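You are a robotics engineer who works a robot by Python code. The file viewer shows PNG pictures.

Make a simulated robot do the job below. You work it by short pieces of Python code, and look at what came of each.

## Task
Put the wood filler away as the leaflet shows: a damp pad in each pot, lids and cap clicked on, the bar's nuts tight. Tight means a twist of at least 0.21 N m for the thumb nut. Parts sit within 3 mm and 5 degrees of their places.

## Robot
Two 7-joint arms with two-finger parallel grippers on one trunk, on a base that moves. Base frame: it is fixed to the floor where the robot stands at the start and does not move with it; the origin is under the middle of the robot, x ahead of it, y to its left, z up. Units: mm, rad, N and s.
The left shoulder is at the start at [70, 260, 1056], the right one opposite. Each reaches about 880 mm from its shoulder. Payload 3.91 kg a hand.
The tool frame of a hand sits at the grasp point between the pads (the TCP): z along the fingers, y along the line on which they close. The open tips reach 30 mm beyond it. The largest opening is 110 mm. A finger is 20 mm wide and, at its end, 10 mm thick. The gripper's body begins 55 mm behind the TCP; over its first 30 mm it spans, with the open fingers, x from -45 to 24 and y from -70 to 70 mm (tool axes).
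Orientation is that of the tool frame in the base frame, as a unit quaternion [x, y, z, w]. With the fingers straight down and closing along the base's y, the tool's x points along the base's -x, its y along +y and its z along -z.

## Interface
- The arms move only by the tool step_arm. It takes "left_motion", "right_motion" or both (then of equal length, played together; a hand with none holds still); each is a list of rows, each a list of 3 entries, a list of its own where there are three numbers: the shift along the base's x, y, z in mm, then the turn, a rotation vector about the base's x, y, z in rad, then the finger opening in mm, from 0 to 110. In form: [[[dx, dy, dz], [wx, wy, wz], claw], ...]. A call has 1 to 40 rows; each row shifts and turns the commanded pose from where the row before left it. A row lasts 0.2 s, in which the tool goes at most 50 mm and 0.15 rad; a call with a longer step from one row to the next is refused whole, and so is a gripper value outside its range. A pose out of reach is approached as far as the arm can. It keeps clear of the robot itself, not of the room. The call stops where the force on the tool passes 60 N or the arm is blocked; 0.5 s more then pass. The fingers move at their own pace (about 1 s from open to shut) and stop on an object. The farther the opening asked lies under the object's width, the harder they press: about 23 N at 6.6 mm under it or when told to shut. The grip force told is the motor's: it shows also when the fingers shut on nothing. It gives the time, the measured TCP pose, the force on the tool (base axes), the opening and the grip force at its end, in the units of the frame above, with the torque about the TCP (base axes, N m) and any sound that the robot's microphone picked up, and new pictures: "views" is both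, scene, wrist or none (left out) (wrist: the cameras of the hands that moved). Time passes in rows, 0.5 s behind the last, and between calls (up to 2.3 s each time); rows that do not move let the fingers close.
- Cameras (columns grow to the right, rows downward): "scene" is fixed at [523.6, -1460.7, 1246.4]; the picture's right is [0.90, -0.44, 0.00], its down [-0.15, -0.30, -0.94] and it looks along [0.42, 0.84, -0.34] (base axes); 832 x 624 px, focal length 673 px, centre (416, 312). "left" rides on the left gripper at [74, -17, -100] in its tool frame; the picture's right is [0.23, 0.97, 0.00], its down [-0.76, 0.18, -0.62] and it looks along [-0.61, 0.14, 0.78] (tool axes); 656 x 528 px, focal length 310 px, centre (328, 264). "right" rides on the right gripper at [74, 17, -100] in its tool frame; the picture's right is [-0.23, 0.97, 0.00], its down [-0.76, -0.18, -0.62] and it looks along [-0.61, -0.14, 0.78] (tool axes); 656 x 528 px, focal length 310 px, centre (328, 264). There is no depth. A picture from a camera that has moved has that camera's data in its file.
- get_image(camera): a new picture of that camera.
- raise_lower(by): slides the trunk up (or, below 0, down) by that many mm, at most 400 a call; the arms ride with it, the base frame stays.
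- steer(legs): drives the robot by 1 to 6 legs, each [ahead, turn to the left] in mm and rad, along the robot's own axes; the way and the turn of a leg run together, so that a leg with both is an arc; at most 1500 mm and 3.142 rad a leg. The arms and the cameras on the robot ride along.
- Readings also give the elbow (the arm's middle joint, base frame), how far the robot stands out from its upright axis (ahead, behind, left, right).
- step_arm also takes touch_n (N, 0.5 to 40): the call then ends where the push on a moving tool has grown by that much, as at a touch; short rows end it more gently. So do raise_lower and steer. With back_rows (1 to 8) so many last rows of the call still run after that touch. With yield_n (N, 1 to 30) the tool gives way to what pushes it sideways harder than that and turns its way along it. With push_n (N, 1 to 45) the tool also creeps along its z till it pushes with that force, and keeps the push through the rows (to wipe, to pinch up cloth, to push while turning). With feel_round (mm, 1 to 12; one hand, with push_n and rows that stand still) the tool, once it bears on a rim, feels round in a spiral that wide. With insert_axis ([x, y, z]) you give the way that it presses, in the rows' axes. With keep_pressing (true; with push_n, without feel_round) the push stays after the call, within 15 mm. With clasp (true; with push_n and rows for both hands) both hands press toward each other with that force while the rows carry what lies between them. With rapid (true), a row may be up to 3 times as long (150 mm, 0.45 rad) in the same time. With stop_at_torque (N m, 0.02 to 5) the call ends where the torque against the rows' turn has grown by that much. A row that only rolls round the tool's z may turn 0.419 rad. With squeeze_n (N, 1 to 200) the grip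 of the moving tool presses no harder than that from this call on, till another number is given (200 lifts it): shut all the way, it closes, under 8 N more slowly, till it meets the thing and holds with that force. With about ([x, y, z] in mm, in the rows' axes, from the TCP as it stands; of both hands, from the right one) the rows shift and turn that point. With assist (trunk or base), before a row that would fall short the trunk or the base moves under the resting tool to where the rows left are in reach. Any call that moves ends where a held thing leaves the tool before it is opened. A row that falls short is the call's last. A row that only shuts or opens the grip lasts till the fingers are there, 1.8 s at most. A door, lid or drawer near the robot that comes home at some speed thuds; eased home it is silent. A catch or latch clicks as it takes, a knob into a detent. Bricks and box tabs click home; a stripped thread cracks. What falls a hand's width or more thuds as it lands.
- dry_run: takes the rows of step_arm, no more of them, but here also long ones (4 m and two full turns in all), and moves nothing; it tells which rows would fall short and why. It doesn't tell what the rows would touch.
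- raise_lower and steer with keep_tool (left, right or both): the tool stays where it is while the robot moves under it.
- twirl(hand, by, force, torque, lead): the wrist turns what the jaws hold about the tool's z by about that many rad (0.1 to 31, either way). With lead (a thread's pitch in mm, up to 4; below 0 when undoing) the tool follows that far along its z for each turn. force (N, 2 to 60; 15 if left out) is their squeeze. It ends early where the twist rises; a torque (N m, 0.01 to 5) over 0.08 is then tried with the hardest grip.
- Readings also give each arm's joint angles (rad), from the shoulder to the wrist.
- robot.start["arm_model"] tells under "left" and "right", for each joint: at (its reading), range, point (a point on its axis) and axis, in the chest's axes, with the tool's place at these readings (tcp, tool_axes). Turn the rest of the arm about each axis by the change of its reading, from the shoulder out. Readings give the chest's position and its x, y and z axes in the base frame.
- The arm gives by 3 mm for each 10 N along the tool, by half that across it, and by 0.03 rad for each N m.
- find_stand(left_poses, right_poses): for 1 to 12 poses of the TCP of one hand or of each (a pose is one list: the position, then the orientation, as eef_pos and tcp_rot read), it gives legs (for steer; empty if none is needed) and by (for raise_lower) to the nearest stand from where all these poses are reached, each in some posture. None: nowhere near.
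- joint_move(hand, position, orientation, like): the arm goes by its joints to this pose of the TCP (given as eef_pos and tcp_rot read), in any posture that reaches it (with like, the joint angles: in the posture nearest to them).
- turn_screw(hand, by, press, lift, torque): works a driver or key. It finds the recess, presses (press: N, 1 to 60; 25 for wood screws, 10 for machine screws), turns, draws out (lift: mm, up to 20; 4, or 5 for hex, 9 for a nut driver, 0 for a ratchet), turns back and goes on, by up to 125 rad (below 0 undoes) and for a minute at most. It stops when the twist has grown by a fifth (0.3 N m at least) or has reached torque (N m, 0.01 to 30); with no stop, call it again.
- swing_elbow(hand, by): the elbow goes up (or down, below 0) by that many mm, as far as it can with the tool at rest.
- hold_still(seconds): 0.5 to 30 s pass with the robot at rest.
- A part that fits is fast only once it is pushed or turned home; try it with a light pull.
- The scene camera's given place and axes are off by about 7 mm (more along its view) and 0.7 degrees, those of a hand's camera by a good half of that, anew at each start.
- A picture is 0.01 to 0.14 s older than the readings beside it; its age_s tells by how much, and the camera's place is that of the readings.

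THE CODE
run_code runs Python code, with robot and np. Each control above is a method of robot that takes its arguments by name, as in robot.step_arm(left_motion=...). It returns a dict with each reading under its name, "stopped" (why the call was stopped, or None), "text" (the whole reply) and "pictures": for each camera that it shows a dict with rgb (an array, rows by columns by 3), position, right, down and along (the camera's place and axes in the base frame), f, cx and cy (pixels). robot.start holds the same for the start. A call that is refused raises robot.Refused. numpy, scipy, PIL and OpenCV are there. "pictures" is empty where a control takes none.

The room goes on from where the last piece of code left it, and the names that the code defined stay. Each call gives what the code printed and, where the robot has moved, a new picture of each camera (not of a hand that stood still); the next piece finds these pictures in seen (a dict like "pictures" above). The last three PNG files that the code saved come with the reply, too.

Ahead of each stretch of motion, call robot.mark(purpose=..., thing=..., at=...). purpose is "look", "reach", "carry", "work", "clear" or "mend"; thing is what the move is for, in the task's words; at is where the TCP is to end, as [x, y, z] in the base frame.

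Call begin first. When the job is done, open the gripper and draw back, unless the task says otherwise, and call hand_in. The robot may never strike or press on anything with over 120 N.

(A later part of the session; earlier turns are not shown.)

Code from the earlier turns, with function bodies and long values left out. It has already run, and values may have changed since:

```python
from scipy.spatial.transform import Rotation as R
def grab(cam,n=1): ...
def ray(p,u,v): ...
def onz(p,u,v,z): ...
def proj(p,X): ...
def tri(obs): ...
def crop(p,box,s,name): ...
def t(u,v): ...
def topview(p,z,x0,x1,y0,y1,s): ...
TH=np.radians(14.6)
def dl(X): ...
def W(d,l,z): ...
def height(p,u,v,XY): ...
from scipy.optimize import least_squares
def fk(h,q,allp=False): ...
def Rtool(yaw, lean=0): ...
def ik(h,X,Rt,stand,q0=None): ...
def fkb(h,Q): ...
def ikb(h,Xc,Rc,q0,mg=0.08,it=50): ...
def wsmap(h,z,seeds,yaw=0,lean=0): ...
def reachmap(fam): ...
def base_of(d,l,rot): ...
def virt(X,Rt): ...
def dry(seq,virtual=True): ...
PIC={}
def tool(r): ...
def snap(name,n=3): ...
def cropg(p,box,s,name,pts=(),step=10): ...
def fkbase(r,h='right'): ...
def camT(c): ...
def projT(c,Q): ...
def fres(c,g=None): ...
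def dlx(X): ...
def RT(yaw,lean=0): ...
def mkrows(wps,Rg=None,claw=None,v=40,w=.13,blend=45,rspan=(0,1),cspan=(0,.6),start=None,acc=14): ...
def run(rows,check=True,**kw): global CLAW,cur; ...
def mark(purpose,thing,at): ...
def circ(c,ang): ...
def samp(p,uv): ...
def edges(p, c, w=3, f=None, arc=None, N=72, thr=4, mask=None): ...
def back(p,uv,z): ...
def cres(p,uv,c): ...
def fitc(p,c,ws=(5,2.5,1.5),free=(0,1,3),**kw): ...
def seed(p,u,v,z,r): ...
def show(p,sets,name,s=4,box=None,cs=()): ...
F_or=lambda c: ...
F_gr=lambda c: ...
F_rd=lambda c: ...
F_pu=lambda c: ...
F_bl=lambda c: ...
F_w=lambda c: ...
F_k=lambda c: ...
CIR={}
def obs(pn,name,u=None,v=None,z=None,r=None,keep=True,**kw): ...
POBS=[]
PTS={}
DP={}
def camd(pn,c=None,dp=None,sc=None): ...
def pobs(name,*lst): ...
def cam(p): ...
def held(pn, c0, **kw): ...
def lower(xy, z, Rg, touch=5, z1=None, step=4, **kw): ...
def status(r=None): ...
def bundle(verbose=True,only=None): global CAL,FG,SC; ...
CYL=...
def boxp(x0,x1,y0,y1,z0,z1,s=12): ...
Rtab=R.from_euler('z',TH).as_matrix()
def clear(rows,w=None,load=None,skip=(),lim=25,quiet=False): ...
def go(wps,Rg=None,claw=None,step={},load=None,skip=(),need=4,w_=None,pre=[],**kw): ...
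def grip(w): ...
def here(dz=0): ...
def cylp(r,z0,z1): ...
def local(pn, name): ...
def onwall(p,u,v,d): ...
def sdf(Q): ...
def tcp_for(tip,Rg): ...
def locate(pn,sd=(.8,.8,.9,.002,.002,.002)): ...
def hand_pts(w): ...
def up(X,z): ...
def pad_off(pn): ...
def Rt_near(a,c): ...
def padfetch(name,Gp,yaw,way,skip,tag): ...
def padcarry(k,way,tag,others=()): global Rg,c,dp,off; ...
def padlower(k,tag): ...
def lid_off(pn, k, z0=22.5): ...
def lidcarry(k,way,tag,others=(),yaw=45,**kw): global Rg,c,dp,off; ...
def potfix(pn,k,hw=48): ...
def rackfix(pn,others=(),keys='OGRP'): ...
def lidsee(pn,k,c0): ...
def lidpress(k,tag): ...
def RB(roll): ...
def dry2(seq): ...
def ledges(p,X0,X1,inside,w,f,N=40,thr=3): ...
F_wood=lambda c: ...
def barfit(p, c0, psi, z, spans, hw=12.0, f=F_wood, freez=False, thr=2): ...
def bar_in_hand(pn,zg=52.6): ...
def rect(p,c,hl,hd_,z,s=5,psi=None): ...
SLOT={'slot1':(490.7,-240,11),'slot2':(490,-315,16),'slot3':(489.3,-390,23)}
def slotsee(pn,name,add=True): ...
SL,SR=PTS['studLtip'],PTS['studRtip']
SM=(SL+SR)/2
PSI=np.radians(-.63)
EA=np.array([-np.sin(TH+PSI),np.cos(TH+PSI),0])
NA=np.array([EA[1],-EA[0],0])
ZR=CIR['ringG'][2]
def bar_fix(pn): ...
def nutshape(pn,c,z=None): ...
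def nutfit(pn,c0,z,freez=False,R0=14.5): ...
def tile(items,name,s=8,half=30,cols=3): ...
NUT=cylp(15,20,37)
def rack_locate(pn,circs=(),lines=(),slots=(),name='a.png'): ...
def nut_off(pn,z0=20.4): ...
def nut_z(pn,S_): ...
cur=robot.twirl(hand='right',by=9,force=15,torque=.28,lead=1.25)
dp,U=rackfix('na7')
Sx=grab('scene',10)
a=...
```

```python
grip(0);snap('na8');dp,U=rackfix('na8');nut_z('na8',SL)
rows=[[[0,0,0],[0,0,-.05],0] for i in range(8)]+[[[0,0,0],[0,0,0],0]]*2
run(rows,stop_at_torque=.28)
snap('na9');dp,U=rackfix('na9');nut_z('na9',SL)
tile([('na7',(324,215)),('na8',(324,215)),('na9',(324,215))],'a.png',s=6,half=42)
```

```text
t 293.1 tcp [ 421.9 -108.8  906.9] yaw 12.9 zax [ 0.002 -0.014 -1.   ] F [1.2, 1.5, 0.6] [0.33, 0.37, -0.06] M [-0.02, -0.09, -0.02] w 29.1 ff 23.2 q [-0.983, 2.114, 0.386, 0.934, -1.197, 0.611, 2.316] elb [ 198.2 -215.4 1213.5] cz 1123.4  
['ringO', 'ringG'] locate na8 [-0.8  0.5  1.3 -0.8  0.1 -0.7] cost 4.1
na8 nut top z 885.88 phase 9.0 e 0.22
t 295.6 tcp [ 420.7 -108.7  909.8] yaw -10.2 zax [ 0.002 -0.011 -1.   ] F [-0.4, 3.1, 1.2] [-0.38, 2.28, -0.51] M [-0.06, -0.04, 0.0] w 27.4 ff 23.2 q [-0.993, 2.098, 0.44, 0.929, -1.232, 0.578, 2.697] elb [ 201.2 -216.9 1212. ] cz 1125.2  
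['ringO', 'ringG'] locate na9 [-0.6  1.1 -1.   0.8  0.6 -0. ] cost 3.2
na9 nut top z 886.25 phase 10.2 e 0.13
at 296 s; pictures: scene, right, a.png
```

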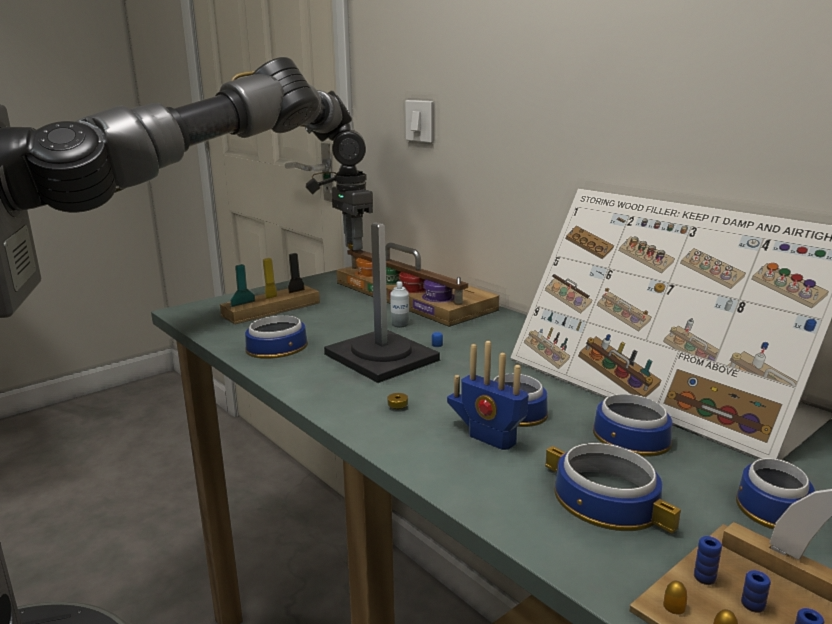

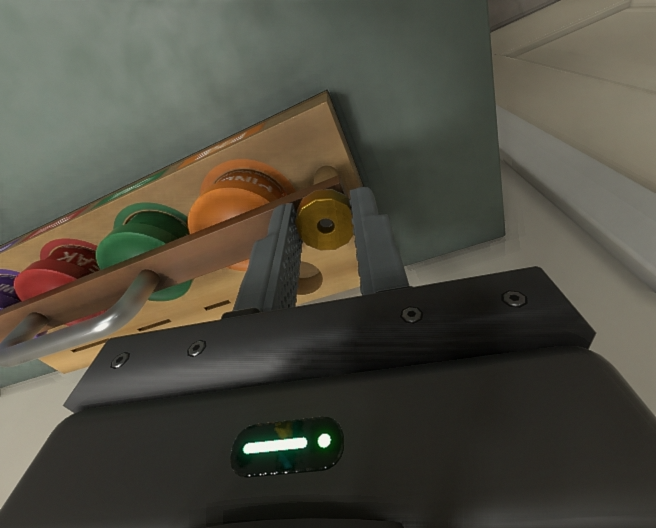

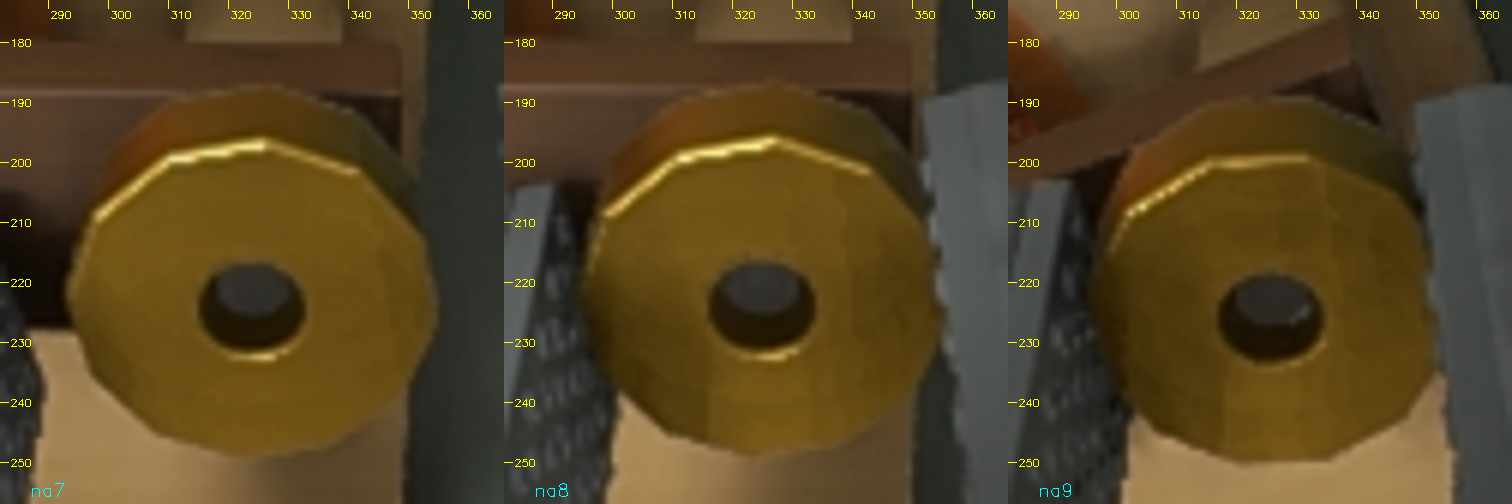

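```python
cur=robot.twirl(hand='right',by=9,force=22,torque=.28,lead=1.25);status();CLAW=cur['right_grip_width'];print(cur['stopped'])
snap('naa');dp,U=rackfix('naa');print('true z',cur['right_eef_pos'][2]+dp[2]);nut_z('naa',SL)
tile([('na7',(324,215)),('na9',(324,215)),('naa',(324,215))],'a.png',s=6,half=42)
```

```text
t 312.9 tcp [ 420.8 -108.5  910. ] yaw 165.3 zax [-0.009 -0.012 -1.   ] F [-0.4, 0.9, -0.7] [0.02, 0.1, -0.34] M [-0.01, -0.02, -0.01] w 42.0 ff 0.0 q [-0.841, 2.299, -0.286, 1.155, -0.435, 0.859, 0.201] elb [ 179.2 -190.  1267.3] cz 1125.2 STOP the twist at the wrist rose to the torque asked for ['fingers rolled: 0.017', 'strokes: 2']
the twist at the wrist rose to the torque asked for
['ringO', 'ringG'] locate naa [ 1.3  0.2 -0.4  0.1 -0.8 -1.2] cost 2.9
true z 909.5862782461968
naa nut top z 886.86 phase 6.3 e 0.20
at 313 s; pictures: scene, right, a.png
```

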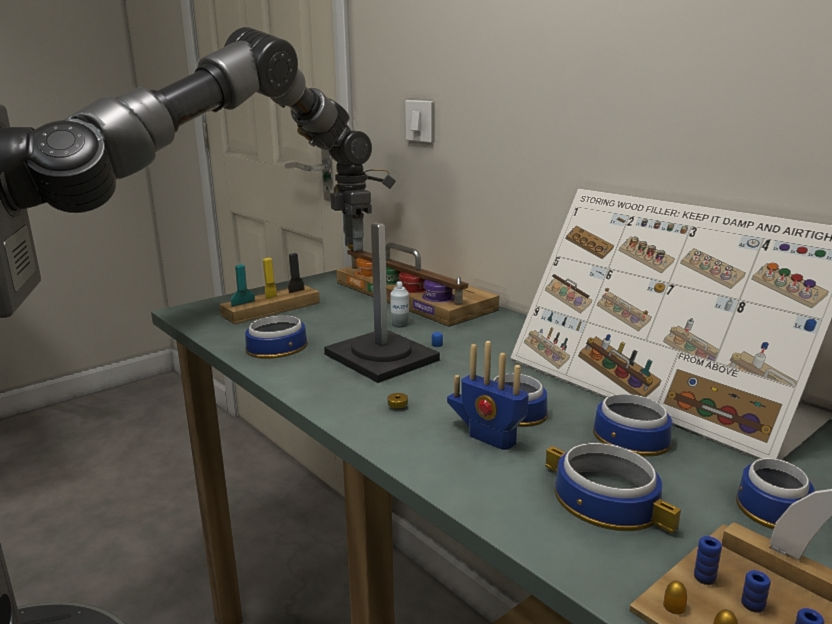

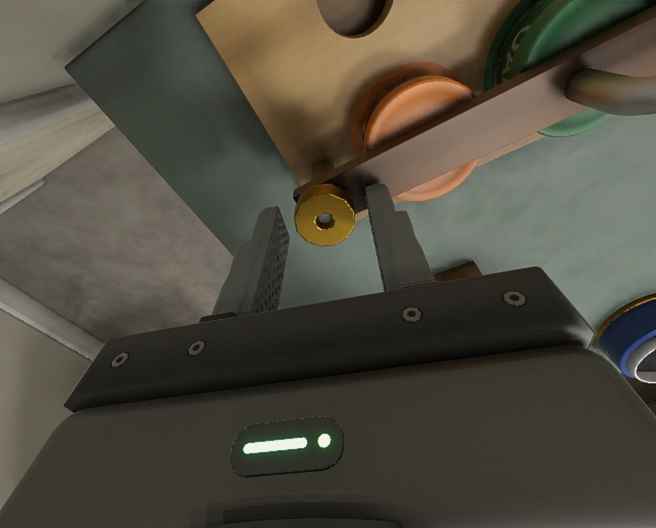

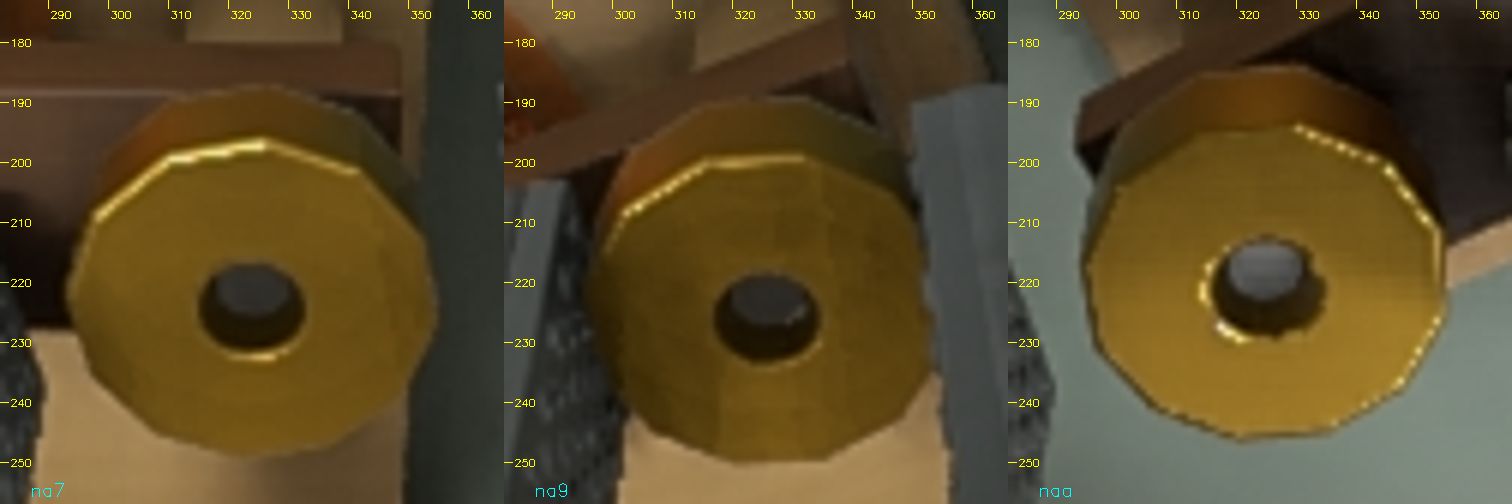

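```python
grip(0)
rows=[[[0,0,0],[0,0,-.008],0] for i in range(25)]
run(rows,stop_at_torque=.27)
snap('nab');dp,U=rackfix('nab');nut_z('nab',SL)
```

```text
t 313.8 tcp [ 421.2 -108.7  909.6] yaw 165.2 zax [-0.011 -0.012 -1.   ] F [-0.3, -0.6, -0.8] [-0.55, -0.23, 0.15] M [0.18, 0.06, -0.03] w 27.2 ff 23.2 q [-0.843, 2.299, -0.286, 1.154, -0.433, 0.86, 0.201] elb [ 181.2 -189.5 1268. ] cz 1125.1  
t 315.3 tcp [ 421.2 -108.7  909.6] yaw 163.9 zax [-0.015 -0.008 -1.   ] F [1.4, -2.8, 0.9]  M [-0.01, 0.08, 0.0] w 27.2 ff 23.1 q [-0.841, 2.295, -0.279, 1.152, -0.442, 0.86, 0.216] elb [ 182.2 -189.9 1264.7] cz 1124.3 STOP stopped in row 4 (right hand): the torque grew by the amount asked; the commanded pose is now the measured one 
['ringO', 'ringG'] locate nab [ 1.5  0.  -0.3  0.1 -0.7 -0. ] cost 2.6
nab nut top z 886.64 phase 6.5 e 0.29
at 315 s; pictures: scene, right
```

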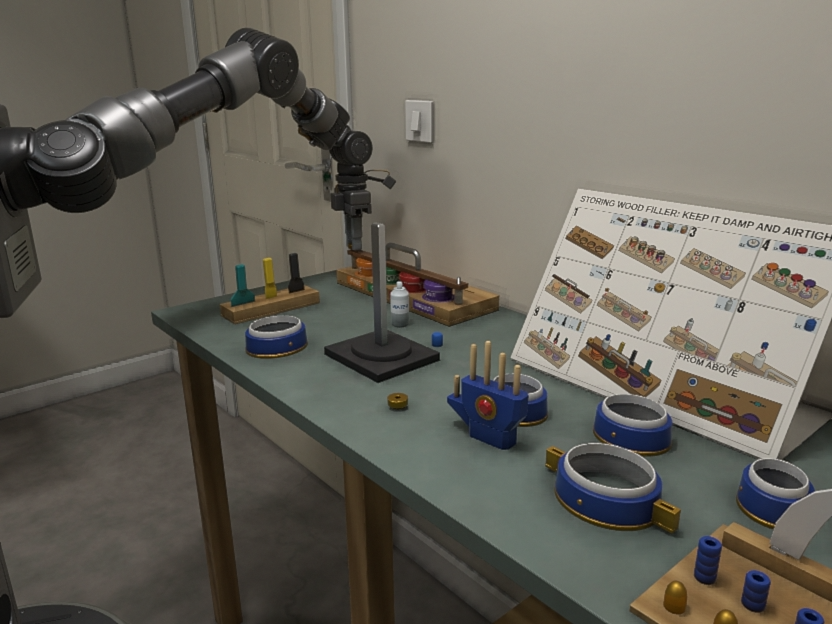

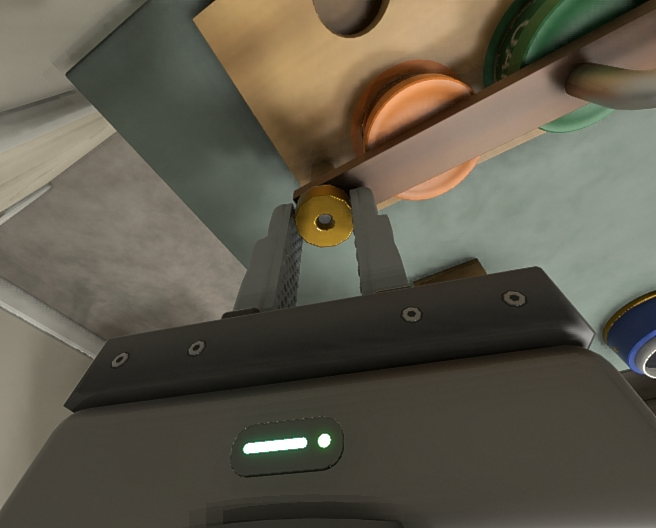

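```python
CYL['studL']=(422,-108.5,15,887)
nB=W(103.9,-642,812.5)
mark('clear','thumb nut',here(45));grip(44)
mark('reach','thumb nut',up(nB,833))
go([here(60),W(360,-380,975),W(330,-575,975),W(170,-650,960),up(nB,920),up(nB,862)],RT(85.6),rspan=(.05,.55),skip=['studL'],v=42,blend=55)
snap('nb0');xb,ub=nutfit('nb0',nB,812.5)
```

```text
t 316.1 tcp [ 419.3 -107.6  908.7] yaw 163.9 zax [-0.015 -0.008 -1.   ] F [-0.1, 0.5, 0.2] [0.19, -0.56, -0.79] M [-0.03, -0.01, -0.03] w 44.1 ff 0.1 q [-0.841, 2.297, -0.279, 1.152, -0.442, 0.862, 0.216] elb [ 179.9 -189.5 1265.4] cz 1124.3  
clear {('fing', 'bar'): 12, ('cam', 'wall'): 21, ('cam', 'switch'): 8} q end [ 0.84  2.51 -2.16  1.77 -0.45  0.39  0.5 ] elb [ -45.8 -558.3 1304.7]
t 321.5 tcp [ 105.2 -641.9  862.4] yaw 85.7 zax [ 0.002 -0.003 -1.   ] F [-0.4, 0.3, 0.6]  M [0.03, -0.04, 0.01] w 44.1 ff 0.1 q [0.84, 2.501, -2.166, 1.761, -0.442, 0.391, 0.508] elb [ -42.3 -553.  1307.5] cz 1126.0  
nb0 nut [ 103.6 -640.7  812.5] apothem 14.45 flat normal 26.0 deg e 0.09 114
at 321 s; pictures: scene, right
```

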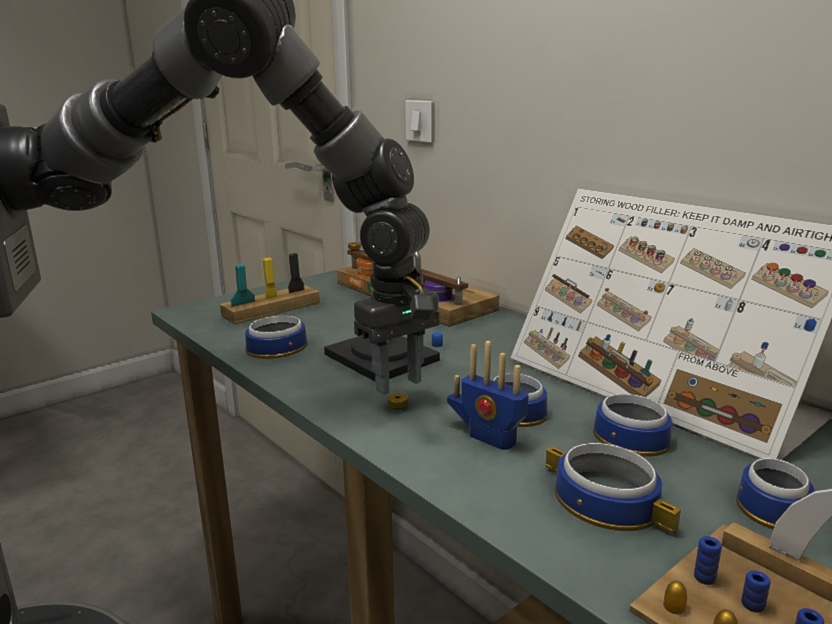

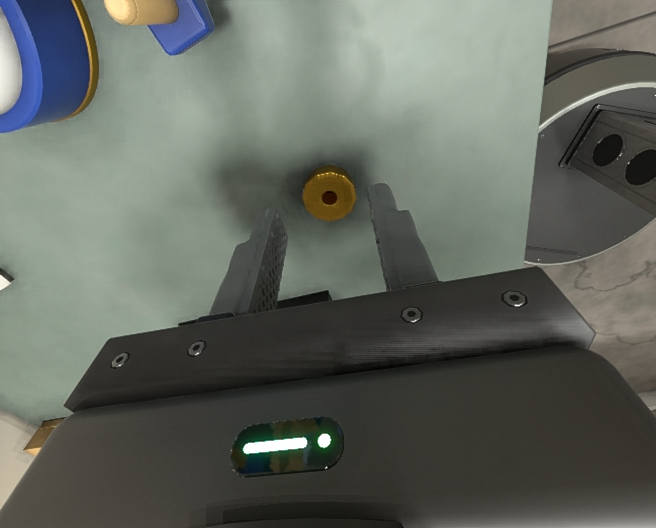

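```python
go([up(xb,833)],RT(86),v=15,need=-1);snap('nb1');nut_off('nb1')
grip(0);snap('nb2');off,uv=nut_off('nb2')
Rg=RT(130);tgt=(SR-Rg@(off+[0,0,16]))*[1,1,0]
mark('carry','thumb nut',tgt+[0,0,916])
go([here(110),W(210,-650,955),W(345,-565,955),tgt+[0,0,950],tgt+[0,0,932]],Rg,load=NUT,w_=29,rspan=(.45,.95),v=38)
snap('nb3');cropg(PIC['nb3'],(120,0,520,300),3,'a.png',step=20)
```

```text
clear {} q end [ 0.9   2.47 -2.22  1.75 -0.43  0.34  0.5 ] elb [ -37.1 -567.  1284.4]
t 322.5 tcp [ 104.6 -641.   831.5] yaw 86.3 zax [ 0.001 -0.002 -1.   ] F [0.6, 0.2, 0.1]  M [-0.01, -0.02, -0.03] w 44.1 ff 0.0 q [0.906, 2.466, -2.224, 1.749, -0.428, 0.339, 0.496] elb [ -37.4 -566.8 1284.1] cz 1126.0  
nut in tool [-0.4  -0.12 20.4 ] turn -0.5 e 0.04
t 323.3 tcp [ 104.8 -641.   831.7] yaw 86.3 zax [-0.    -0.003 -1.   ] F [-0.6, 0.0, 0.3] [-0.35, 0.08, -0.15] M [0.03, -0.04, 0.02] w 27.4 ff 22.6 q [0.906, 2.464, -2.224, 1.747, -0.429, 0.34, 0.496] elb [ -36.7 -564.8 1285.3] cz 1126.0  
nut in tool [-0.38 -0.35 20.4 ] turn -9.1 e 0.07
clear {('fing', 'studR'): 20, ('load', 'studR'): 15, ('load', 'bar'): 23} q end [-0.11  2.05 -1.21  1.09 -0.36  0.94  0.3 ] elb [ 159.4 -374.6 1271.8]
t 327.0 tcp [ 416.2 -446.   930.8] yaw 129.9 zax [-0.005  0.003 -1.   ] F [0.5, 0.8, -0.5]  M [0.03, 0.03, -0.01] w 27.4 ff 23.0 q [-0.106, 2.051, -1.223, 1.094, -0.349, 0.941, 0.305] elb [ 159.3 -374.1 1271.2] cz 1124.8
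at 327 s; pictures: scene, right, a.png
```

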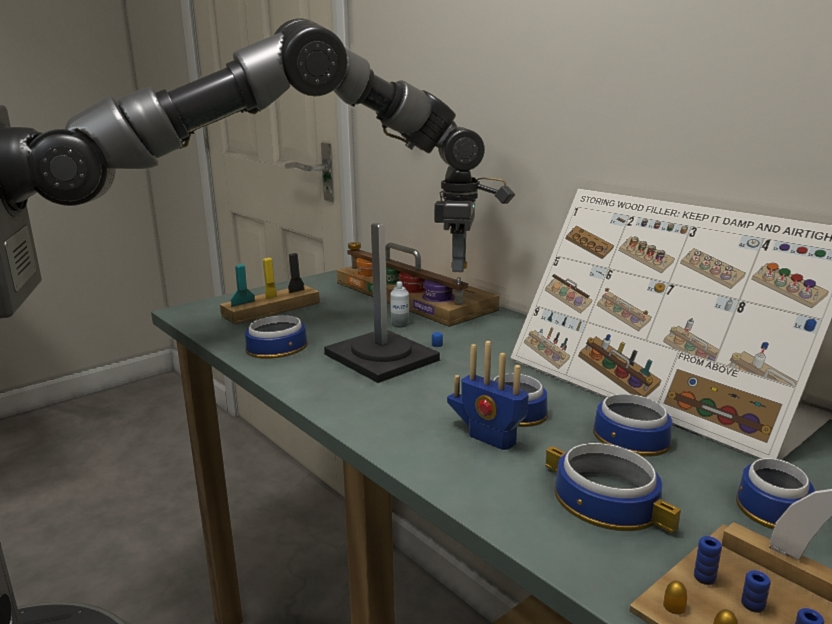

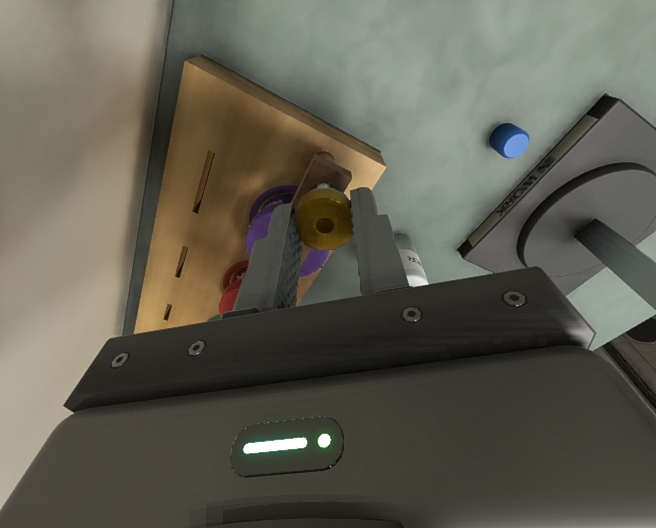

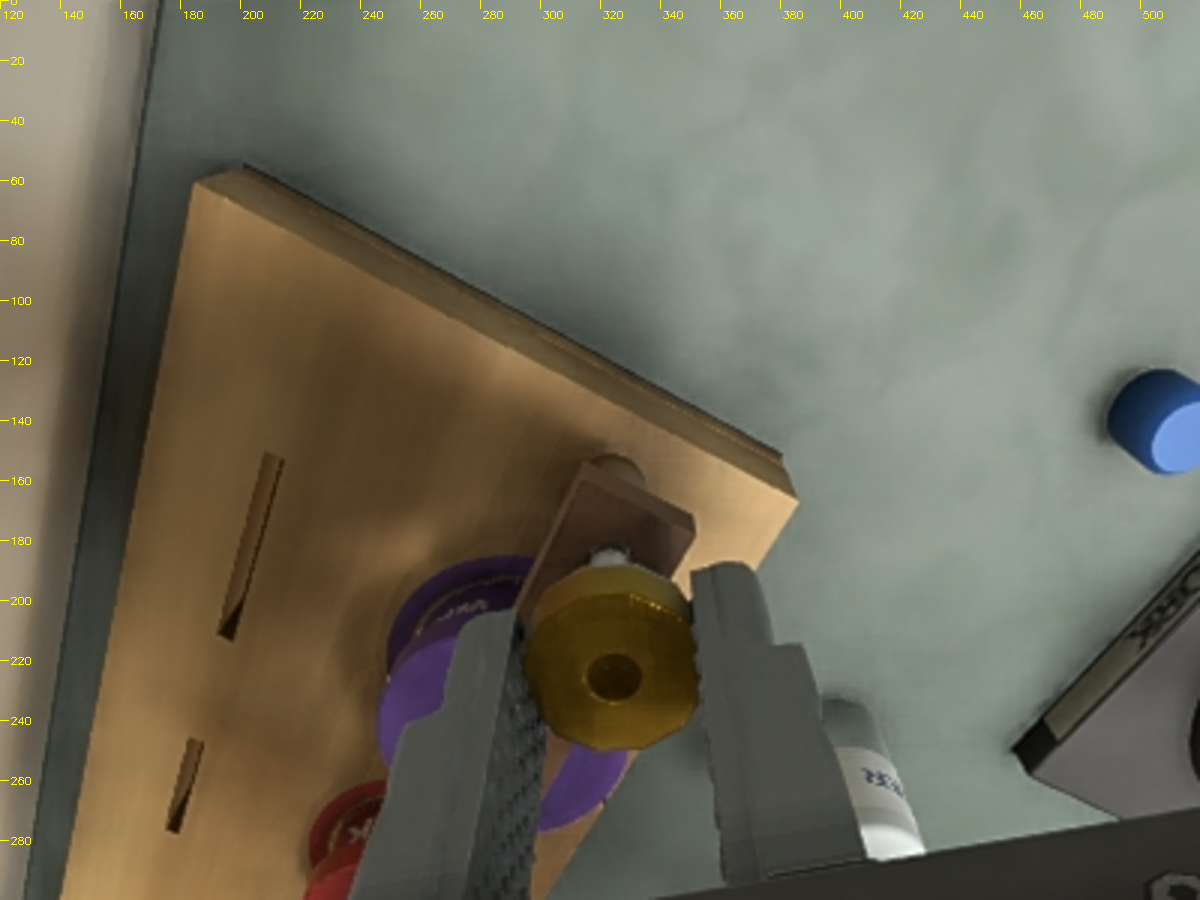

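```python
def rack_locate(pn,circs=(),lines=(),slots=(),points=()):
    DP[pn]=np.zeros(6);a=camd(pn);E_=[];L_=[];pts_=list(points)
    for cc,kw in circs:
        c_,uv,e=fitc(a,cc,free=(0,1),ws=(4,2,1.5),**kw);E_.append((cc,uv))
    sd=np.array([1,1,1,.0015,.0015,.002])
    for k in slots:
        SLOT[k]=(*dlx(PTS[k])[:2],SLOT[k][2]);slotsee(pn,k);pts_+=[(PTS[k],o[2]) for o in POBS if o[:2]==(pn,k)]
    for w in (6,2):
        a=camd(pn);L_=[]
        for ln in lines:
            off_,a0_,a1_,ax=ln[:4];n_,e_=(NA,EA) if ax=='n' else (EA,NA)
            if len(ln)>4 and w>2: continue
            uv=ledges(a,up(SM,ZR)+n_*off_+e_*a0_,up(SM,ZR)+n_*off_+e_*a1_,up(SM,ZR)+n_*(off_-np.sign(off_)*20)+e_*(a0_+a1_)/2,w,ln[4] if len(ln)>4 else F_wood,thr=2);L_.append((off_,n_,uv))
        def f(x):
            p=camd(pn,dp=x);r_=[x/sd]+[(proj(p,Q)-uv)/.4 for Q,uv in pts_]+[cres(p,uv,cc)/.5 for cc,uv in E_]
            for off_,n_,uv in L_:
                X,sc=back(p,uv,ZR);r_.append(((X-SM)@n_-off_)/sc/.7)
            return np.concatenate(r_)
        s=least_squares(f,DP[pn],x_scale=sd,loss='soft_l1');DP[pn]=s.x
    print('dp',np.round(np.r_[Rtab.T@s.x[:3],Rtab.T@s.x[3:6]*1e3],2),'cost',round(s.cost,1),[len(u[-1]) for u in E_+L_],len(pts_))
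    return s.x,np.concatenate([u[-1] for u in E_+L_])
RC=lambda n_,e_:up(SM,ZR)+NA*n_+EA*e_
LR=[(95.89,-180,20,'n'),(-40.08,-183,-165,'n'),(-184.95,-35,90,'e',F_w)]
dp,uv=rack_locate('nb3',circs=[(CIR['ringP'],dict(f=F_pu,arc=('near',70),mask=lambda q:q[0]<293))],lines=LR,points=[(RC(95.89,-184.95),np.array([184.5,61])),(RC(-40.08,-184.95),np.array([386,167]))])
off,u2=nut_off('nb3');X,Rt=tool(cur);Rtt=R.from_rotvec(dp[3:]).as_matrix()@Rt
err=Rtab.T@(X+dp[:3]+Rtt@(off+[0,0,16])-SR);print('nut foot - stud',np.round(err,2))
a=camd('nb3');cropg(a,(140,40,400,260),5,'a.png',np.r_[uv,proj(a,circ(np.r_[SR[:2],871.7,3.9],np.linspace(0,6.28,24)))],step=20)
```

```text
dp [ 1.7  -0.14  0.44 -1.01  0.52 -1.96] cost 6.8 [13, 40, 40, 40] 2
nut in tool [-0.36 -0.28 20.4 ] turn -8.9 e 0.08
nut foot - stud [-0.85 -1.   13.02]
at 327 s; pictures: a.png
```

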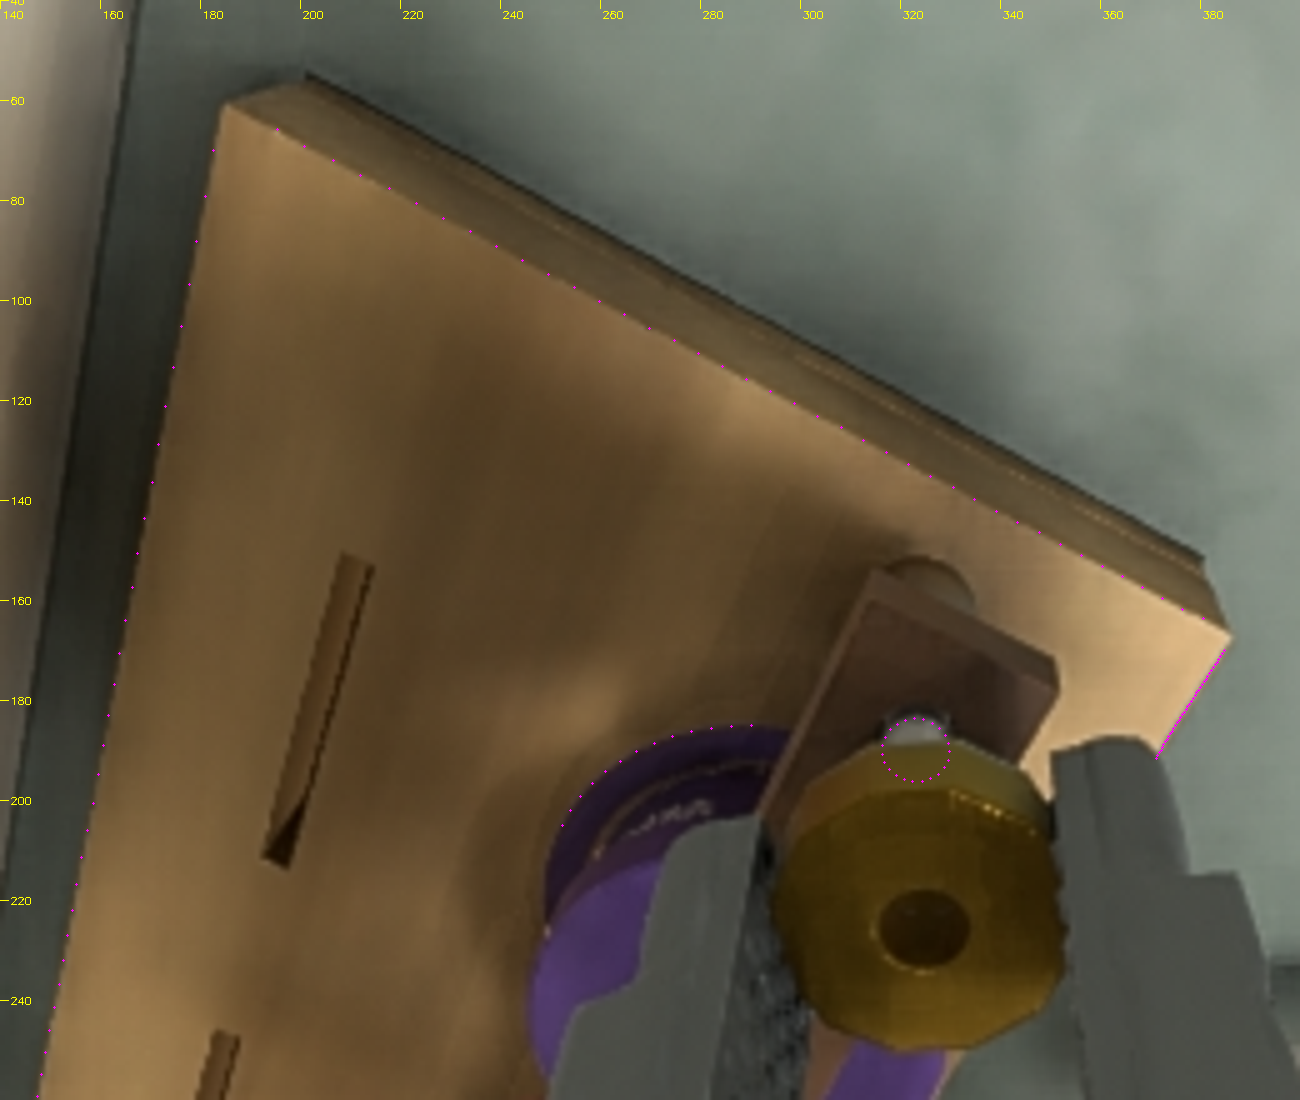

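```python
Rg=RT(130);tgt=SR-Rg@(off+[0,0,16])-dp[:3]
lower(tgt,908,Rg,touch=3,z1=924,step=2)
mark('work','thumb nut',up(SR,907))
rows=[[[0,0,0],[0,0,-.3],0] for i in range(7)]
clear(rows,w=29,lim=40)
run(rows,push_n=4,stop_at_torque=.15)
snap('nb5');dp,U=rackfix('nb5');off,u2=nut_off('nb5');print('true z',cur['right_eef_pos'][2]+dp[2]);nut_z('nb5',SR)
X,Rt=tool(cur);print(np.round(Rtab.T@(X+dp[:3]+Rt@(off+[0,0,16])-SR),2))
```

```text
t 330.1 tcp [ 417.4 -444.3  911.2] yaw 129.8 zax [ 0.001 -0.003 -1.   ] F [-0.9, -0.1, -1.6]  M [0.0, -0.01, -0.03] w 27.4 ff 22.5 q [-0.115, 2.018, -1.21, 1.096, -0.349, 0.899, 0.309] elb [ 164.  -377.2 1261.3] cz 1124.8 STOP stopped in row 12 (right hand): the force on the tool changed by as much as was asked; the commanded pose now lies on the row's line, as far along as the tool g 
clear {('fing', 'studR'): 6, ('fing', 'potP'): 22, ('fing', 'bar'): 8} q end [ 0.13  1.87 -0.92  0.85 -1.13  0.73  1.82] elb [ 169.6 -400.1 1212.8]
t 331.9 tcp [ 418.4 -446.2  909.3] yaw 9.6 zax [-0.    -0.002 -1.   ] F [5.0, 1.1, 2.0]  M [0.03, 0.04, 0.03] w 27.4 ff 22.6 q [0.136, 1.852, -0.899, 0.824, -1.166, 0.705, 1.782] elb [ 168.9 -399.7 1209.1] cz 1124.9  
['ringR', 'ringP'] locate nb5 [-0.2  1.8  0.6  1.   0.3  0.5] cost 3.5
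nut in tool [-0.48 -0.4  20.4 ] turn -8.5 e 0.07
true z 909.9031297002741
nb5 nut top z 890.23 phase 0.2 e 0.14
[ 0.27 -0.15 -8.32]
at 332 s; pictures: scene, right
```

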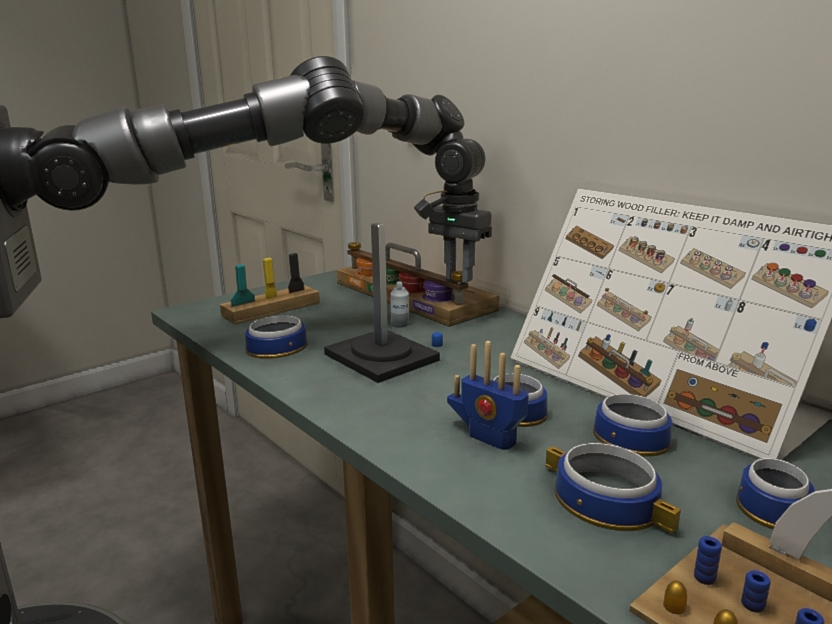

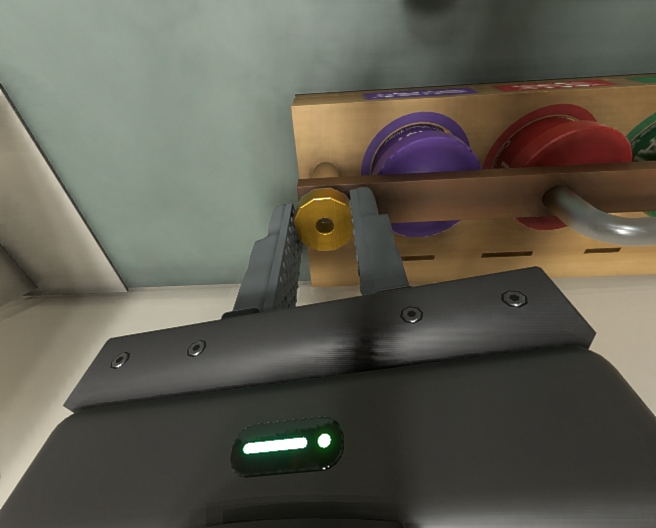

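```python
run([[[.8,.15,0],[0,0,0],0]],check=False)
cur=robot.twirl(hand='right',by=31,force=22,torque=.28,lead=1.25);status();CLAW=cur['right_grip_width'];print(cur['stopped'])
snap('nb6');dp,U=rackfix('nb6');print('true z',cur['right_eef_pos'][2]+dp[2]);nut_z('nb6',SR)
```

```text
t 332.2 tcp [ 418.4 -446.2  909.3] yaw 9.5 zax [ 0.002 -0.    -1.   ] F [4.2, 1.1, 1.8]  M [0.03, 0.0, 0.01] w 27.4 ff 23.0 q [0.136, 1.852, -0.899, 0.824, -1.166, 0.705, 1.782] elb [ 170.6 -400.3 1211.9] cz 1124.9  
t 394.4 tcp [ 416.1 -445.7  905.5] yaw -70.4 zax [-0.003  0.006 -1.   ] F [-1.4, 1.3, -0.9] [0.27, 0.16, -0.22] M [-0.03, 0.03, 0.0] w 42.1 ff 0.0 q [0.105, 1.742, -0.597, 0.572, -1.449, 0.51, 2.894] elb [ 181.7 -392.4 1174.4] cz 1126.1  ['fingers rolled: 10.821', 'strokes: 8']
None
[] locate nb6 [0. 0. 0. 0. 0. 0.] cost 0.0
true z 905.5
nb6 nut top z 889.53 phase 27.1 e 1.13
at 394 s; pictures: scene, right
```

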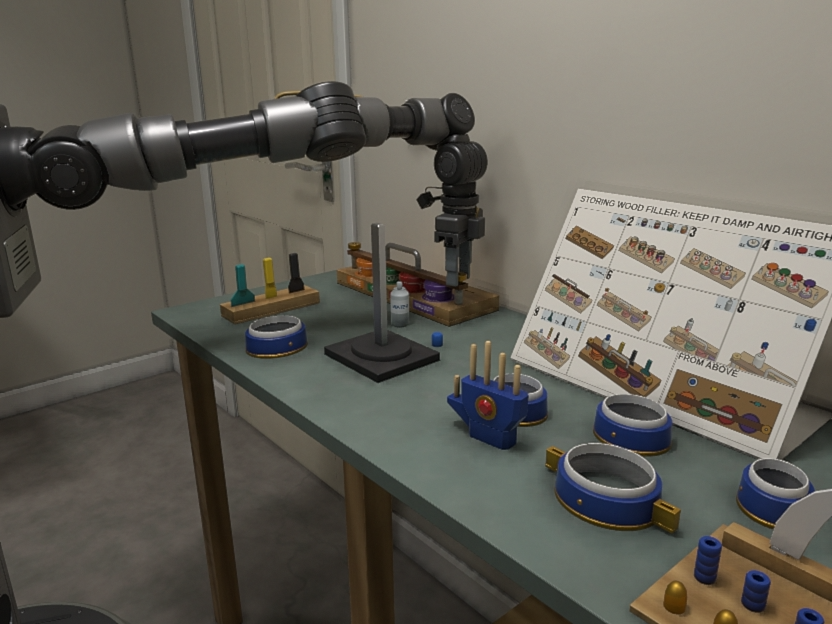

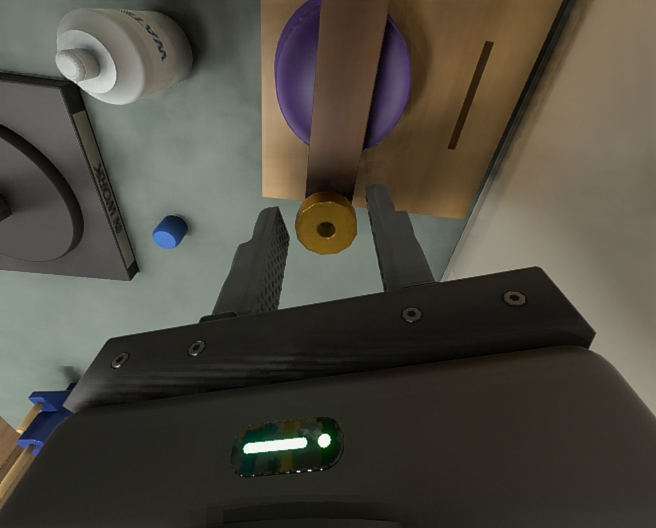

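```python
LR2=[(95.89,-180,-90,'n'),(-40.08,-180,-85,'n'),(-184.95,45,90,'e'),(-184.95,-38,-22,'e')]
dp,uv=rack_locate('nb6',lines=LR2,slots=['slot3']);nut_z('nb6',SR)
X,Rt=tool(cur);print('tcp - stud',np.round(Rtab.T@(X+dp[:3]+Rt@[0,0,22]-SR),2),'true z',X[2]+dp[2])
tile([('nb5',(324,220)),('nb6',(324,220))],'a.png',s=6,half=42,cols=2)
```

```text
dp [ 1.68  2.29  1.17 -0.08 -0.79  1.35] cost 12.8 [40, 38, 38, 40] 0
nb6 nut top z 888.51 phase 11.2 e 0.25
tcp - stud [-0.84  1.36  2.85] true z 906.6713898234663
at 394 s; pictures: a.png
```

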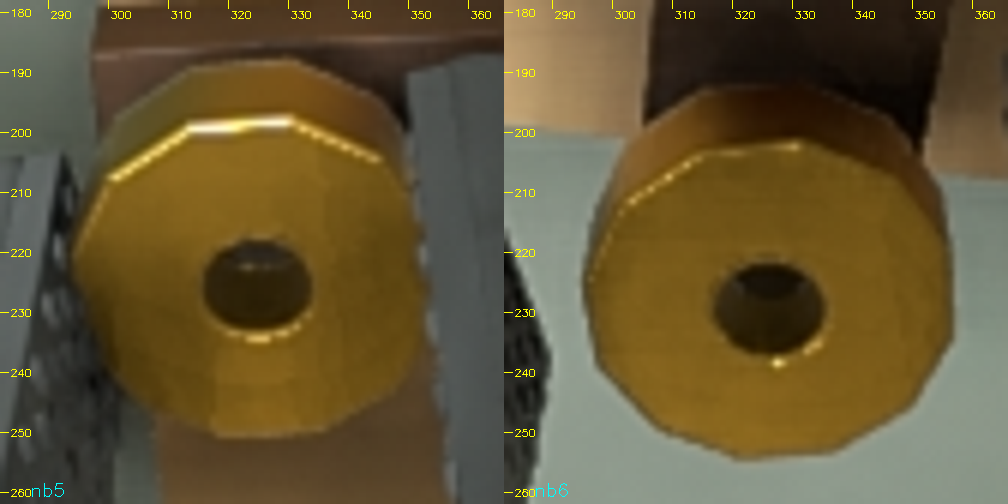

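```python
X,Rt=tool(cur);tg=up(SR,909.3)-dp[:3]
Rg=RT(109.6);rv=np.array([0,0,np.pi]);n=9
tilt=R.from_matrix(Rg@(R.from_rotvec(rv).as_matrix()@Rt).T).as_rotvec()
rows=[[[0,0,0],[0,0,np.pi/n],CLAW] for i in range(n)]
rows.append([[float(v) for v in tg-X],[float(v) for v in tilt],CLAW])
clear(rows,w=42,lim=25,skip=['studR']);run(rows)
cur=robot.twirl(hand='right',by=22,force=22,torque=.28,lead=1.0);status();CLAW=cur['right_grip_width'];print(cur['stopped'])
snap('nb7')
```

```text
clear {('fing', 'potP'): 16, ('fing', 'bar'): 2} q end [-0.03  1.98 -1.15  1.06 -0.57  0.87  0.5 ] elb [ 162.8 -388.4 1250.7]
t 396.8 tcp [ 417.3 -446.3  908.9] yaw 110.0 zax [-0.001 -0.001 -1.   ] F [-0.2, -0.3, 0.0]  M [0.01, -0.01, -0.01] w 42.1 ff 0.0 q [-0.112, 2.009, -1.215, 1.091, -0.344, 0.897, 0.654] elb [ 163.7 -376.9 1259.8] cz 1126.9  
t 457.5 tcp [ 416.2 -447.   906.4] yaw -79.0 zax [-0.001  0.013 -1.   ] F [0.9, -0.4, -0.5] [-0.33, -0.05, 0.04] M [0.02, -0.01, -0.04] w 42.0 ff 0.2 q [0.106, 1.73, -0.586, 0.548, -1.452, 0.501, 3.026] elb [ 181.9 -389.1 1171.7] cz 1128.5  ['fingers rolled: 11.537', 'strokes: 9']
None
at 458 s; pictures: scene, right
```

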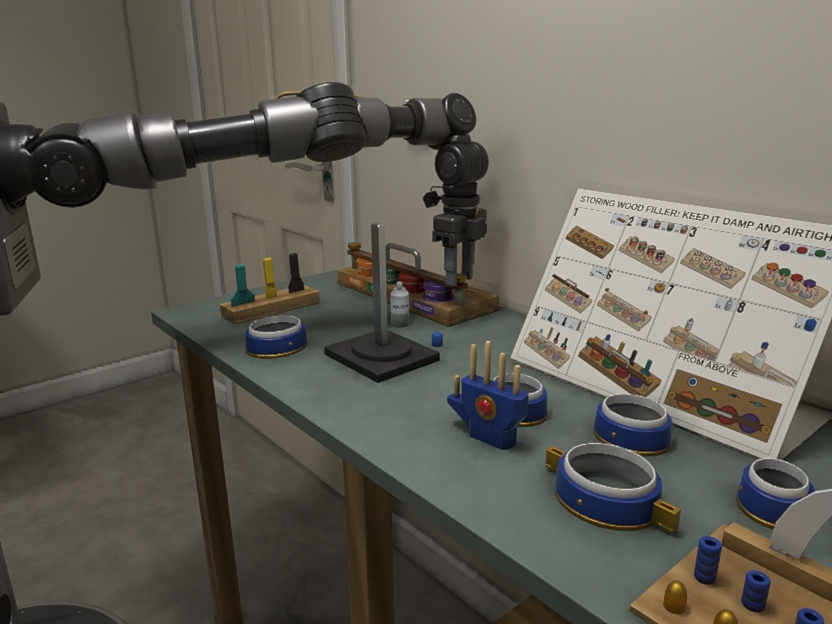

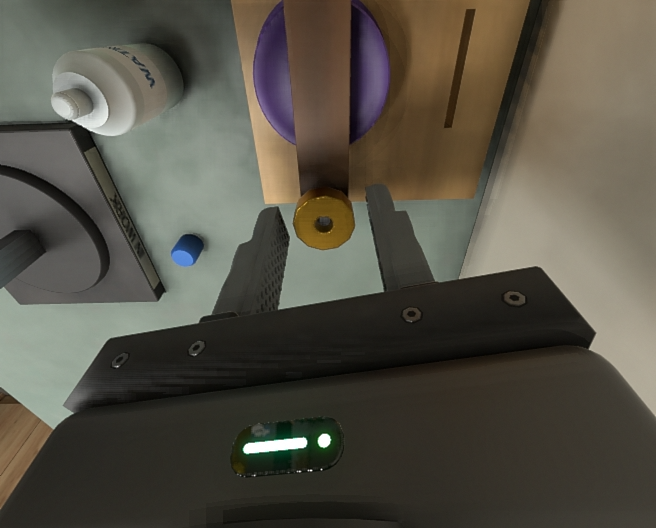

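```python
dp,uv=rack_locate('nb7',lines=LR2,slots=['slot3']);nut_z('nb7',SR)
X,Rt=tool(cur);print('tcp - stud',np.round(Rtab.T@(X+dp[:3]+Rt@[0,0,22]-SR),2),'true z',X[2]+dp[2])
tile([('na9',(324,220)),('nb6',(324,220)),('nb7',(324,220))],'a.png',s=10,half=24,cols=3)
Sx=grab('scene',6);cropg(Sx,(440,262,480,306),20,'b.png')
```

```text
dp [ 2.85  2.14  0.19 -0.18 -0.76  1.48] cost 6.1 [40, 40, 40, 40] 0
nb7 nut top z 886.31 phase 10.3 e 0.28
tcp - stud [0.44 0.01 2.77] true z 906.5925450906669
at 458 s; pictures: a.png, b.png
```

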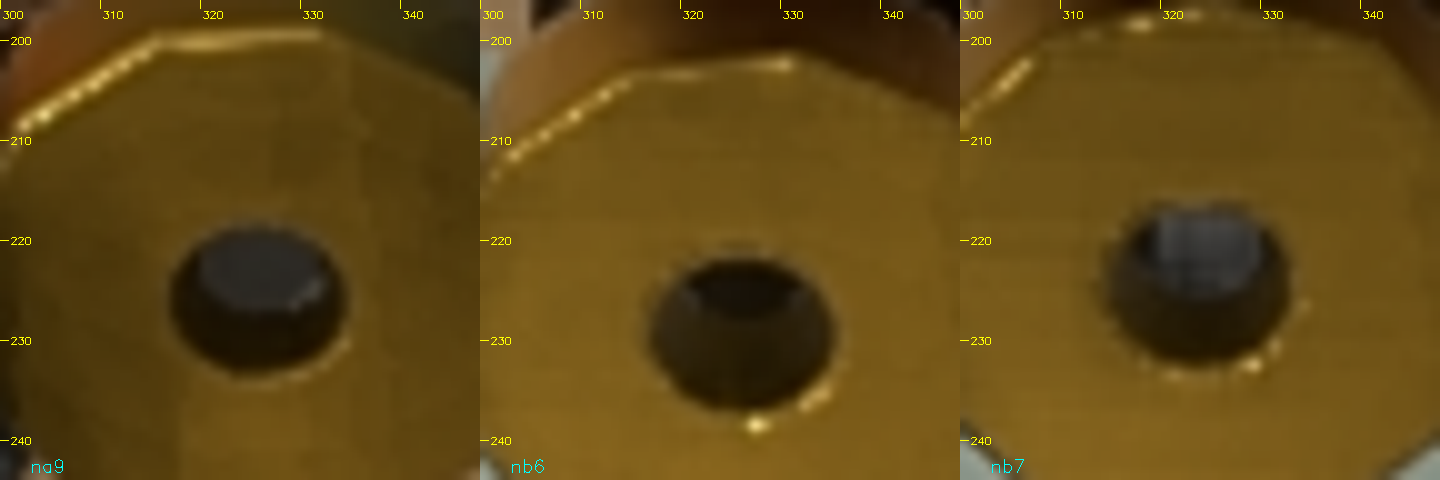

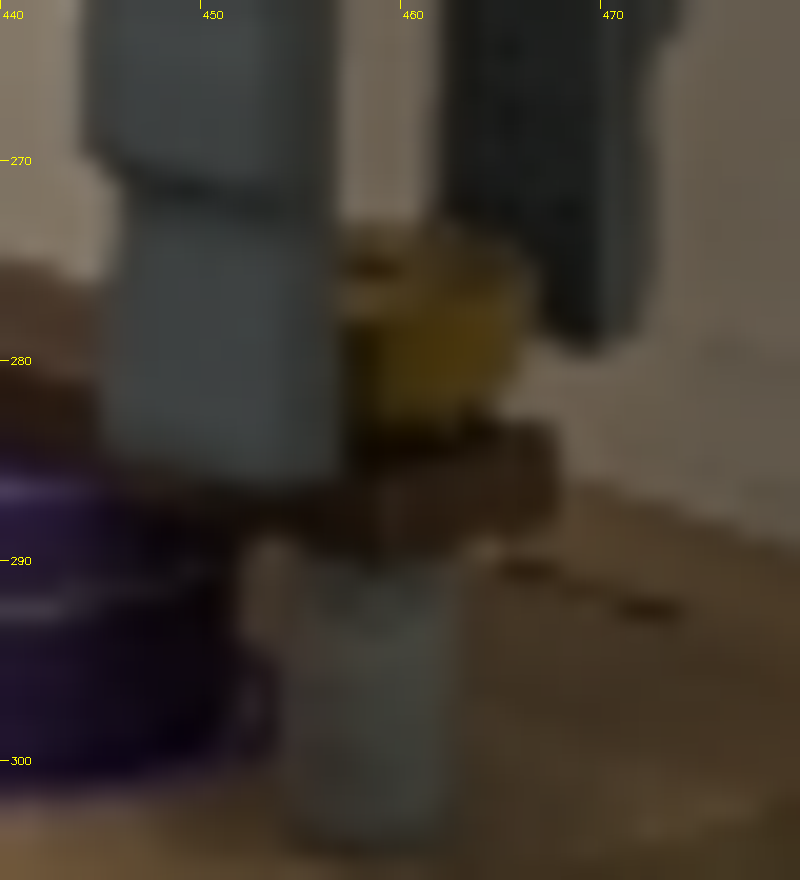

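```python
X,Rt=tool(cur);Rg=RT(49)
n=6;ang=np.radians(128)
tilt=R.from_matrix(Rg@(R.from_rotvec([0,0,ang]).as_matrix()@Rt).T).as_rotvec()
rows=[[[0,0,0],[0,0,ang/n],CLAW] for i in range(n)]+[[[0,0,1.5],[float(v) for v in tilt],CLAW]]
run(rows);grip(0)
snap('nb8');dp,U=rackfix('nb8');nut_z('nb8',SR)
run([[[0,0,0],[0,0,-.025],0] for i in range(40)],stop_at_torque=.27)
snap('nb9');dp,U=rackfix('nb9');nut_z('nb9',SR)
```

```text
t 459.3 tcp [ 417.  -448.6  908.5] yaw 49.0 zax [-0.005  0.003 -1.   ] F [0.3, -0.7, 0.5]  M [0.0, 0.02, 0.04] w 42.0 ff 0.2 q [0.024, 1.941, -1.093, 0.995, -0.75, 0.85, 1.419] elb [ 165.2 -392.1 1237.3] cz 1127.6  
t 460.5 tcp [ 416.3 -446.2  906.7] yaw 48.9 zax [-0.004 -0.001 -1.   ] F [-3.7, 1.6, 0.3] [-2.04, 0.76, 0.13] M [-0.02, 0.02, -0.04] w 29.2 ff 22.4 q [0.03, 1.943, -1.091, 1.004, -0.754, 0.838, 1.422] elb [ 163.8 -391.6 1237.6] cz 1126.6  
['ringR'] locate nb8 [ 0.6  0.4  0.6  0.6 -0.1 -0.5] cost 1.1
nb8 nut top z 885.38 phase 9.9 e 0.26
t 468.8 tcp [ 417.2 -446.8  907.9] yaw -7.9 zax [-0.003  0.005 -1.   ] F [-0.2, 2.8, 2.0]  M [0.0, 0.01, 0.07] w 27.4 ff 22.8 q [0.134, 1.859, -0.953, 0.857, -1.093, 0.74, 2.145] elb [ 168.7 -398.4 1218.5] cz 1128.6  
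['ringR', 'ringP'] locate nb9 [ 0.8  2.3 -0.3  0.8 -0.2  0.3] cost 5.6
nb9 nut top z 885.78 phase 28.9 e 0.17
at 469 s; pictures: scene, right
```

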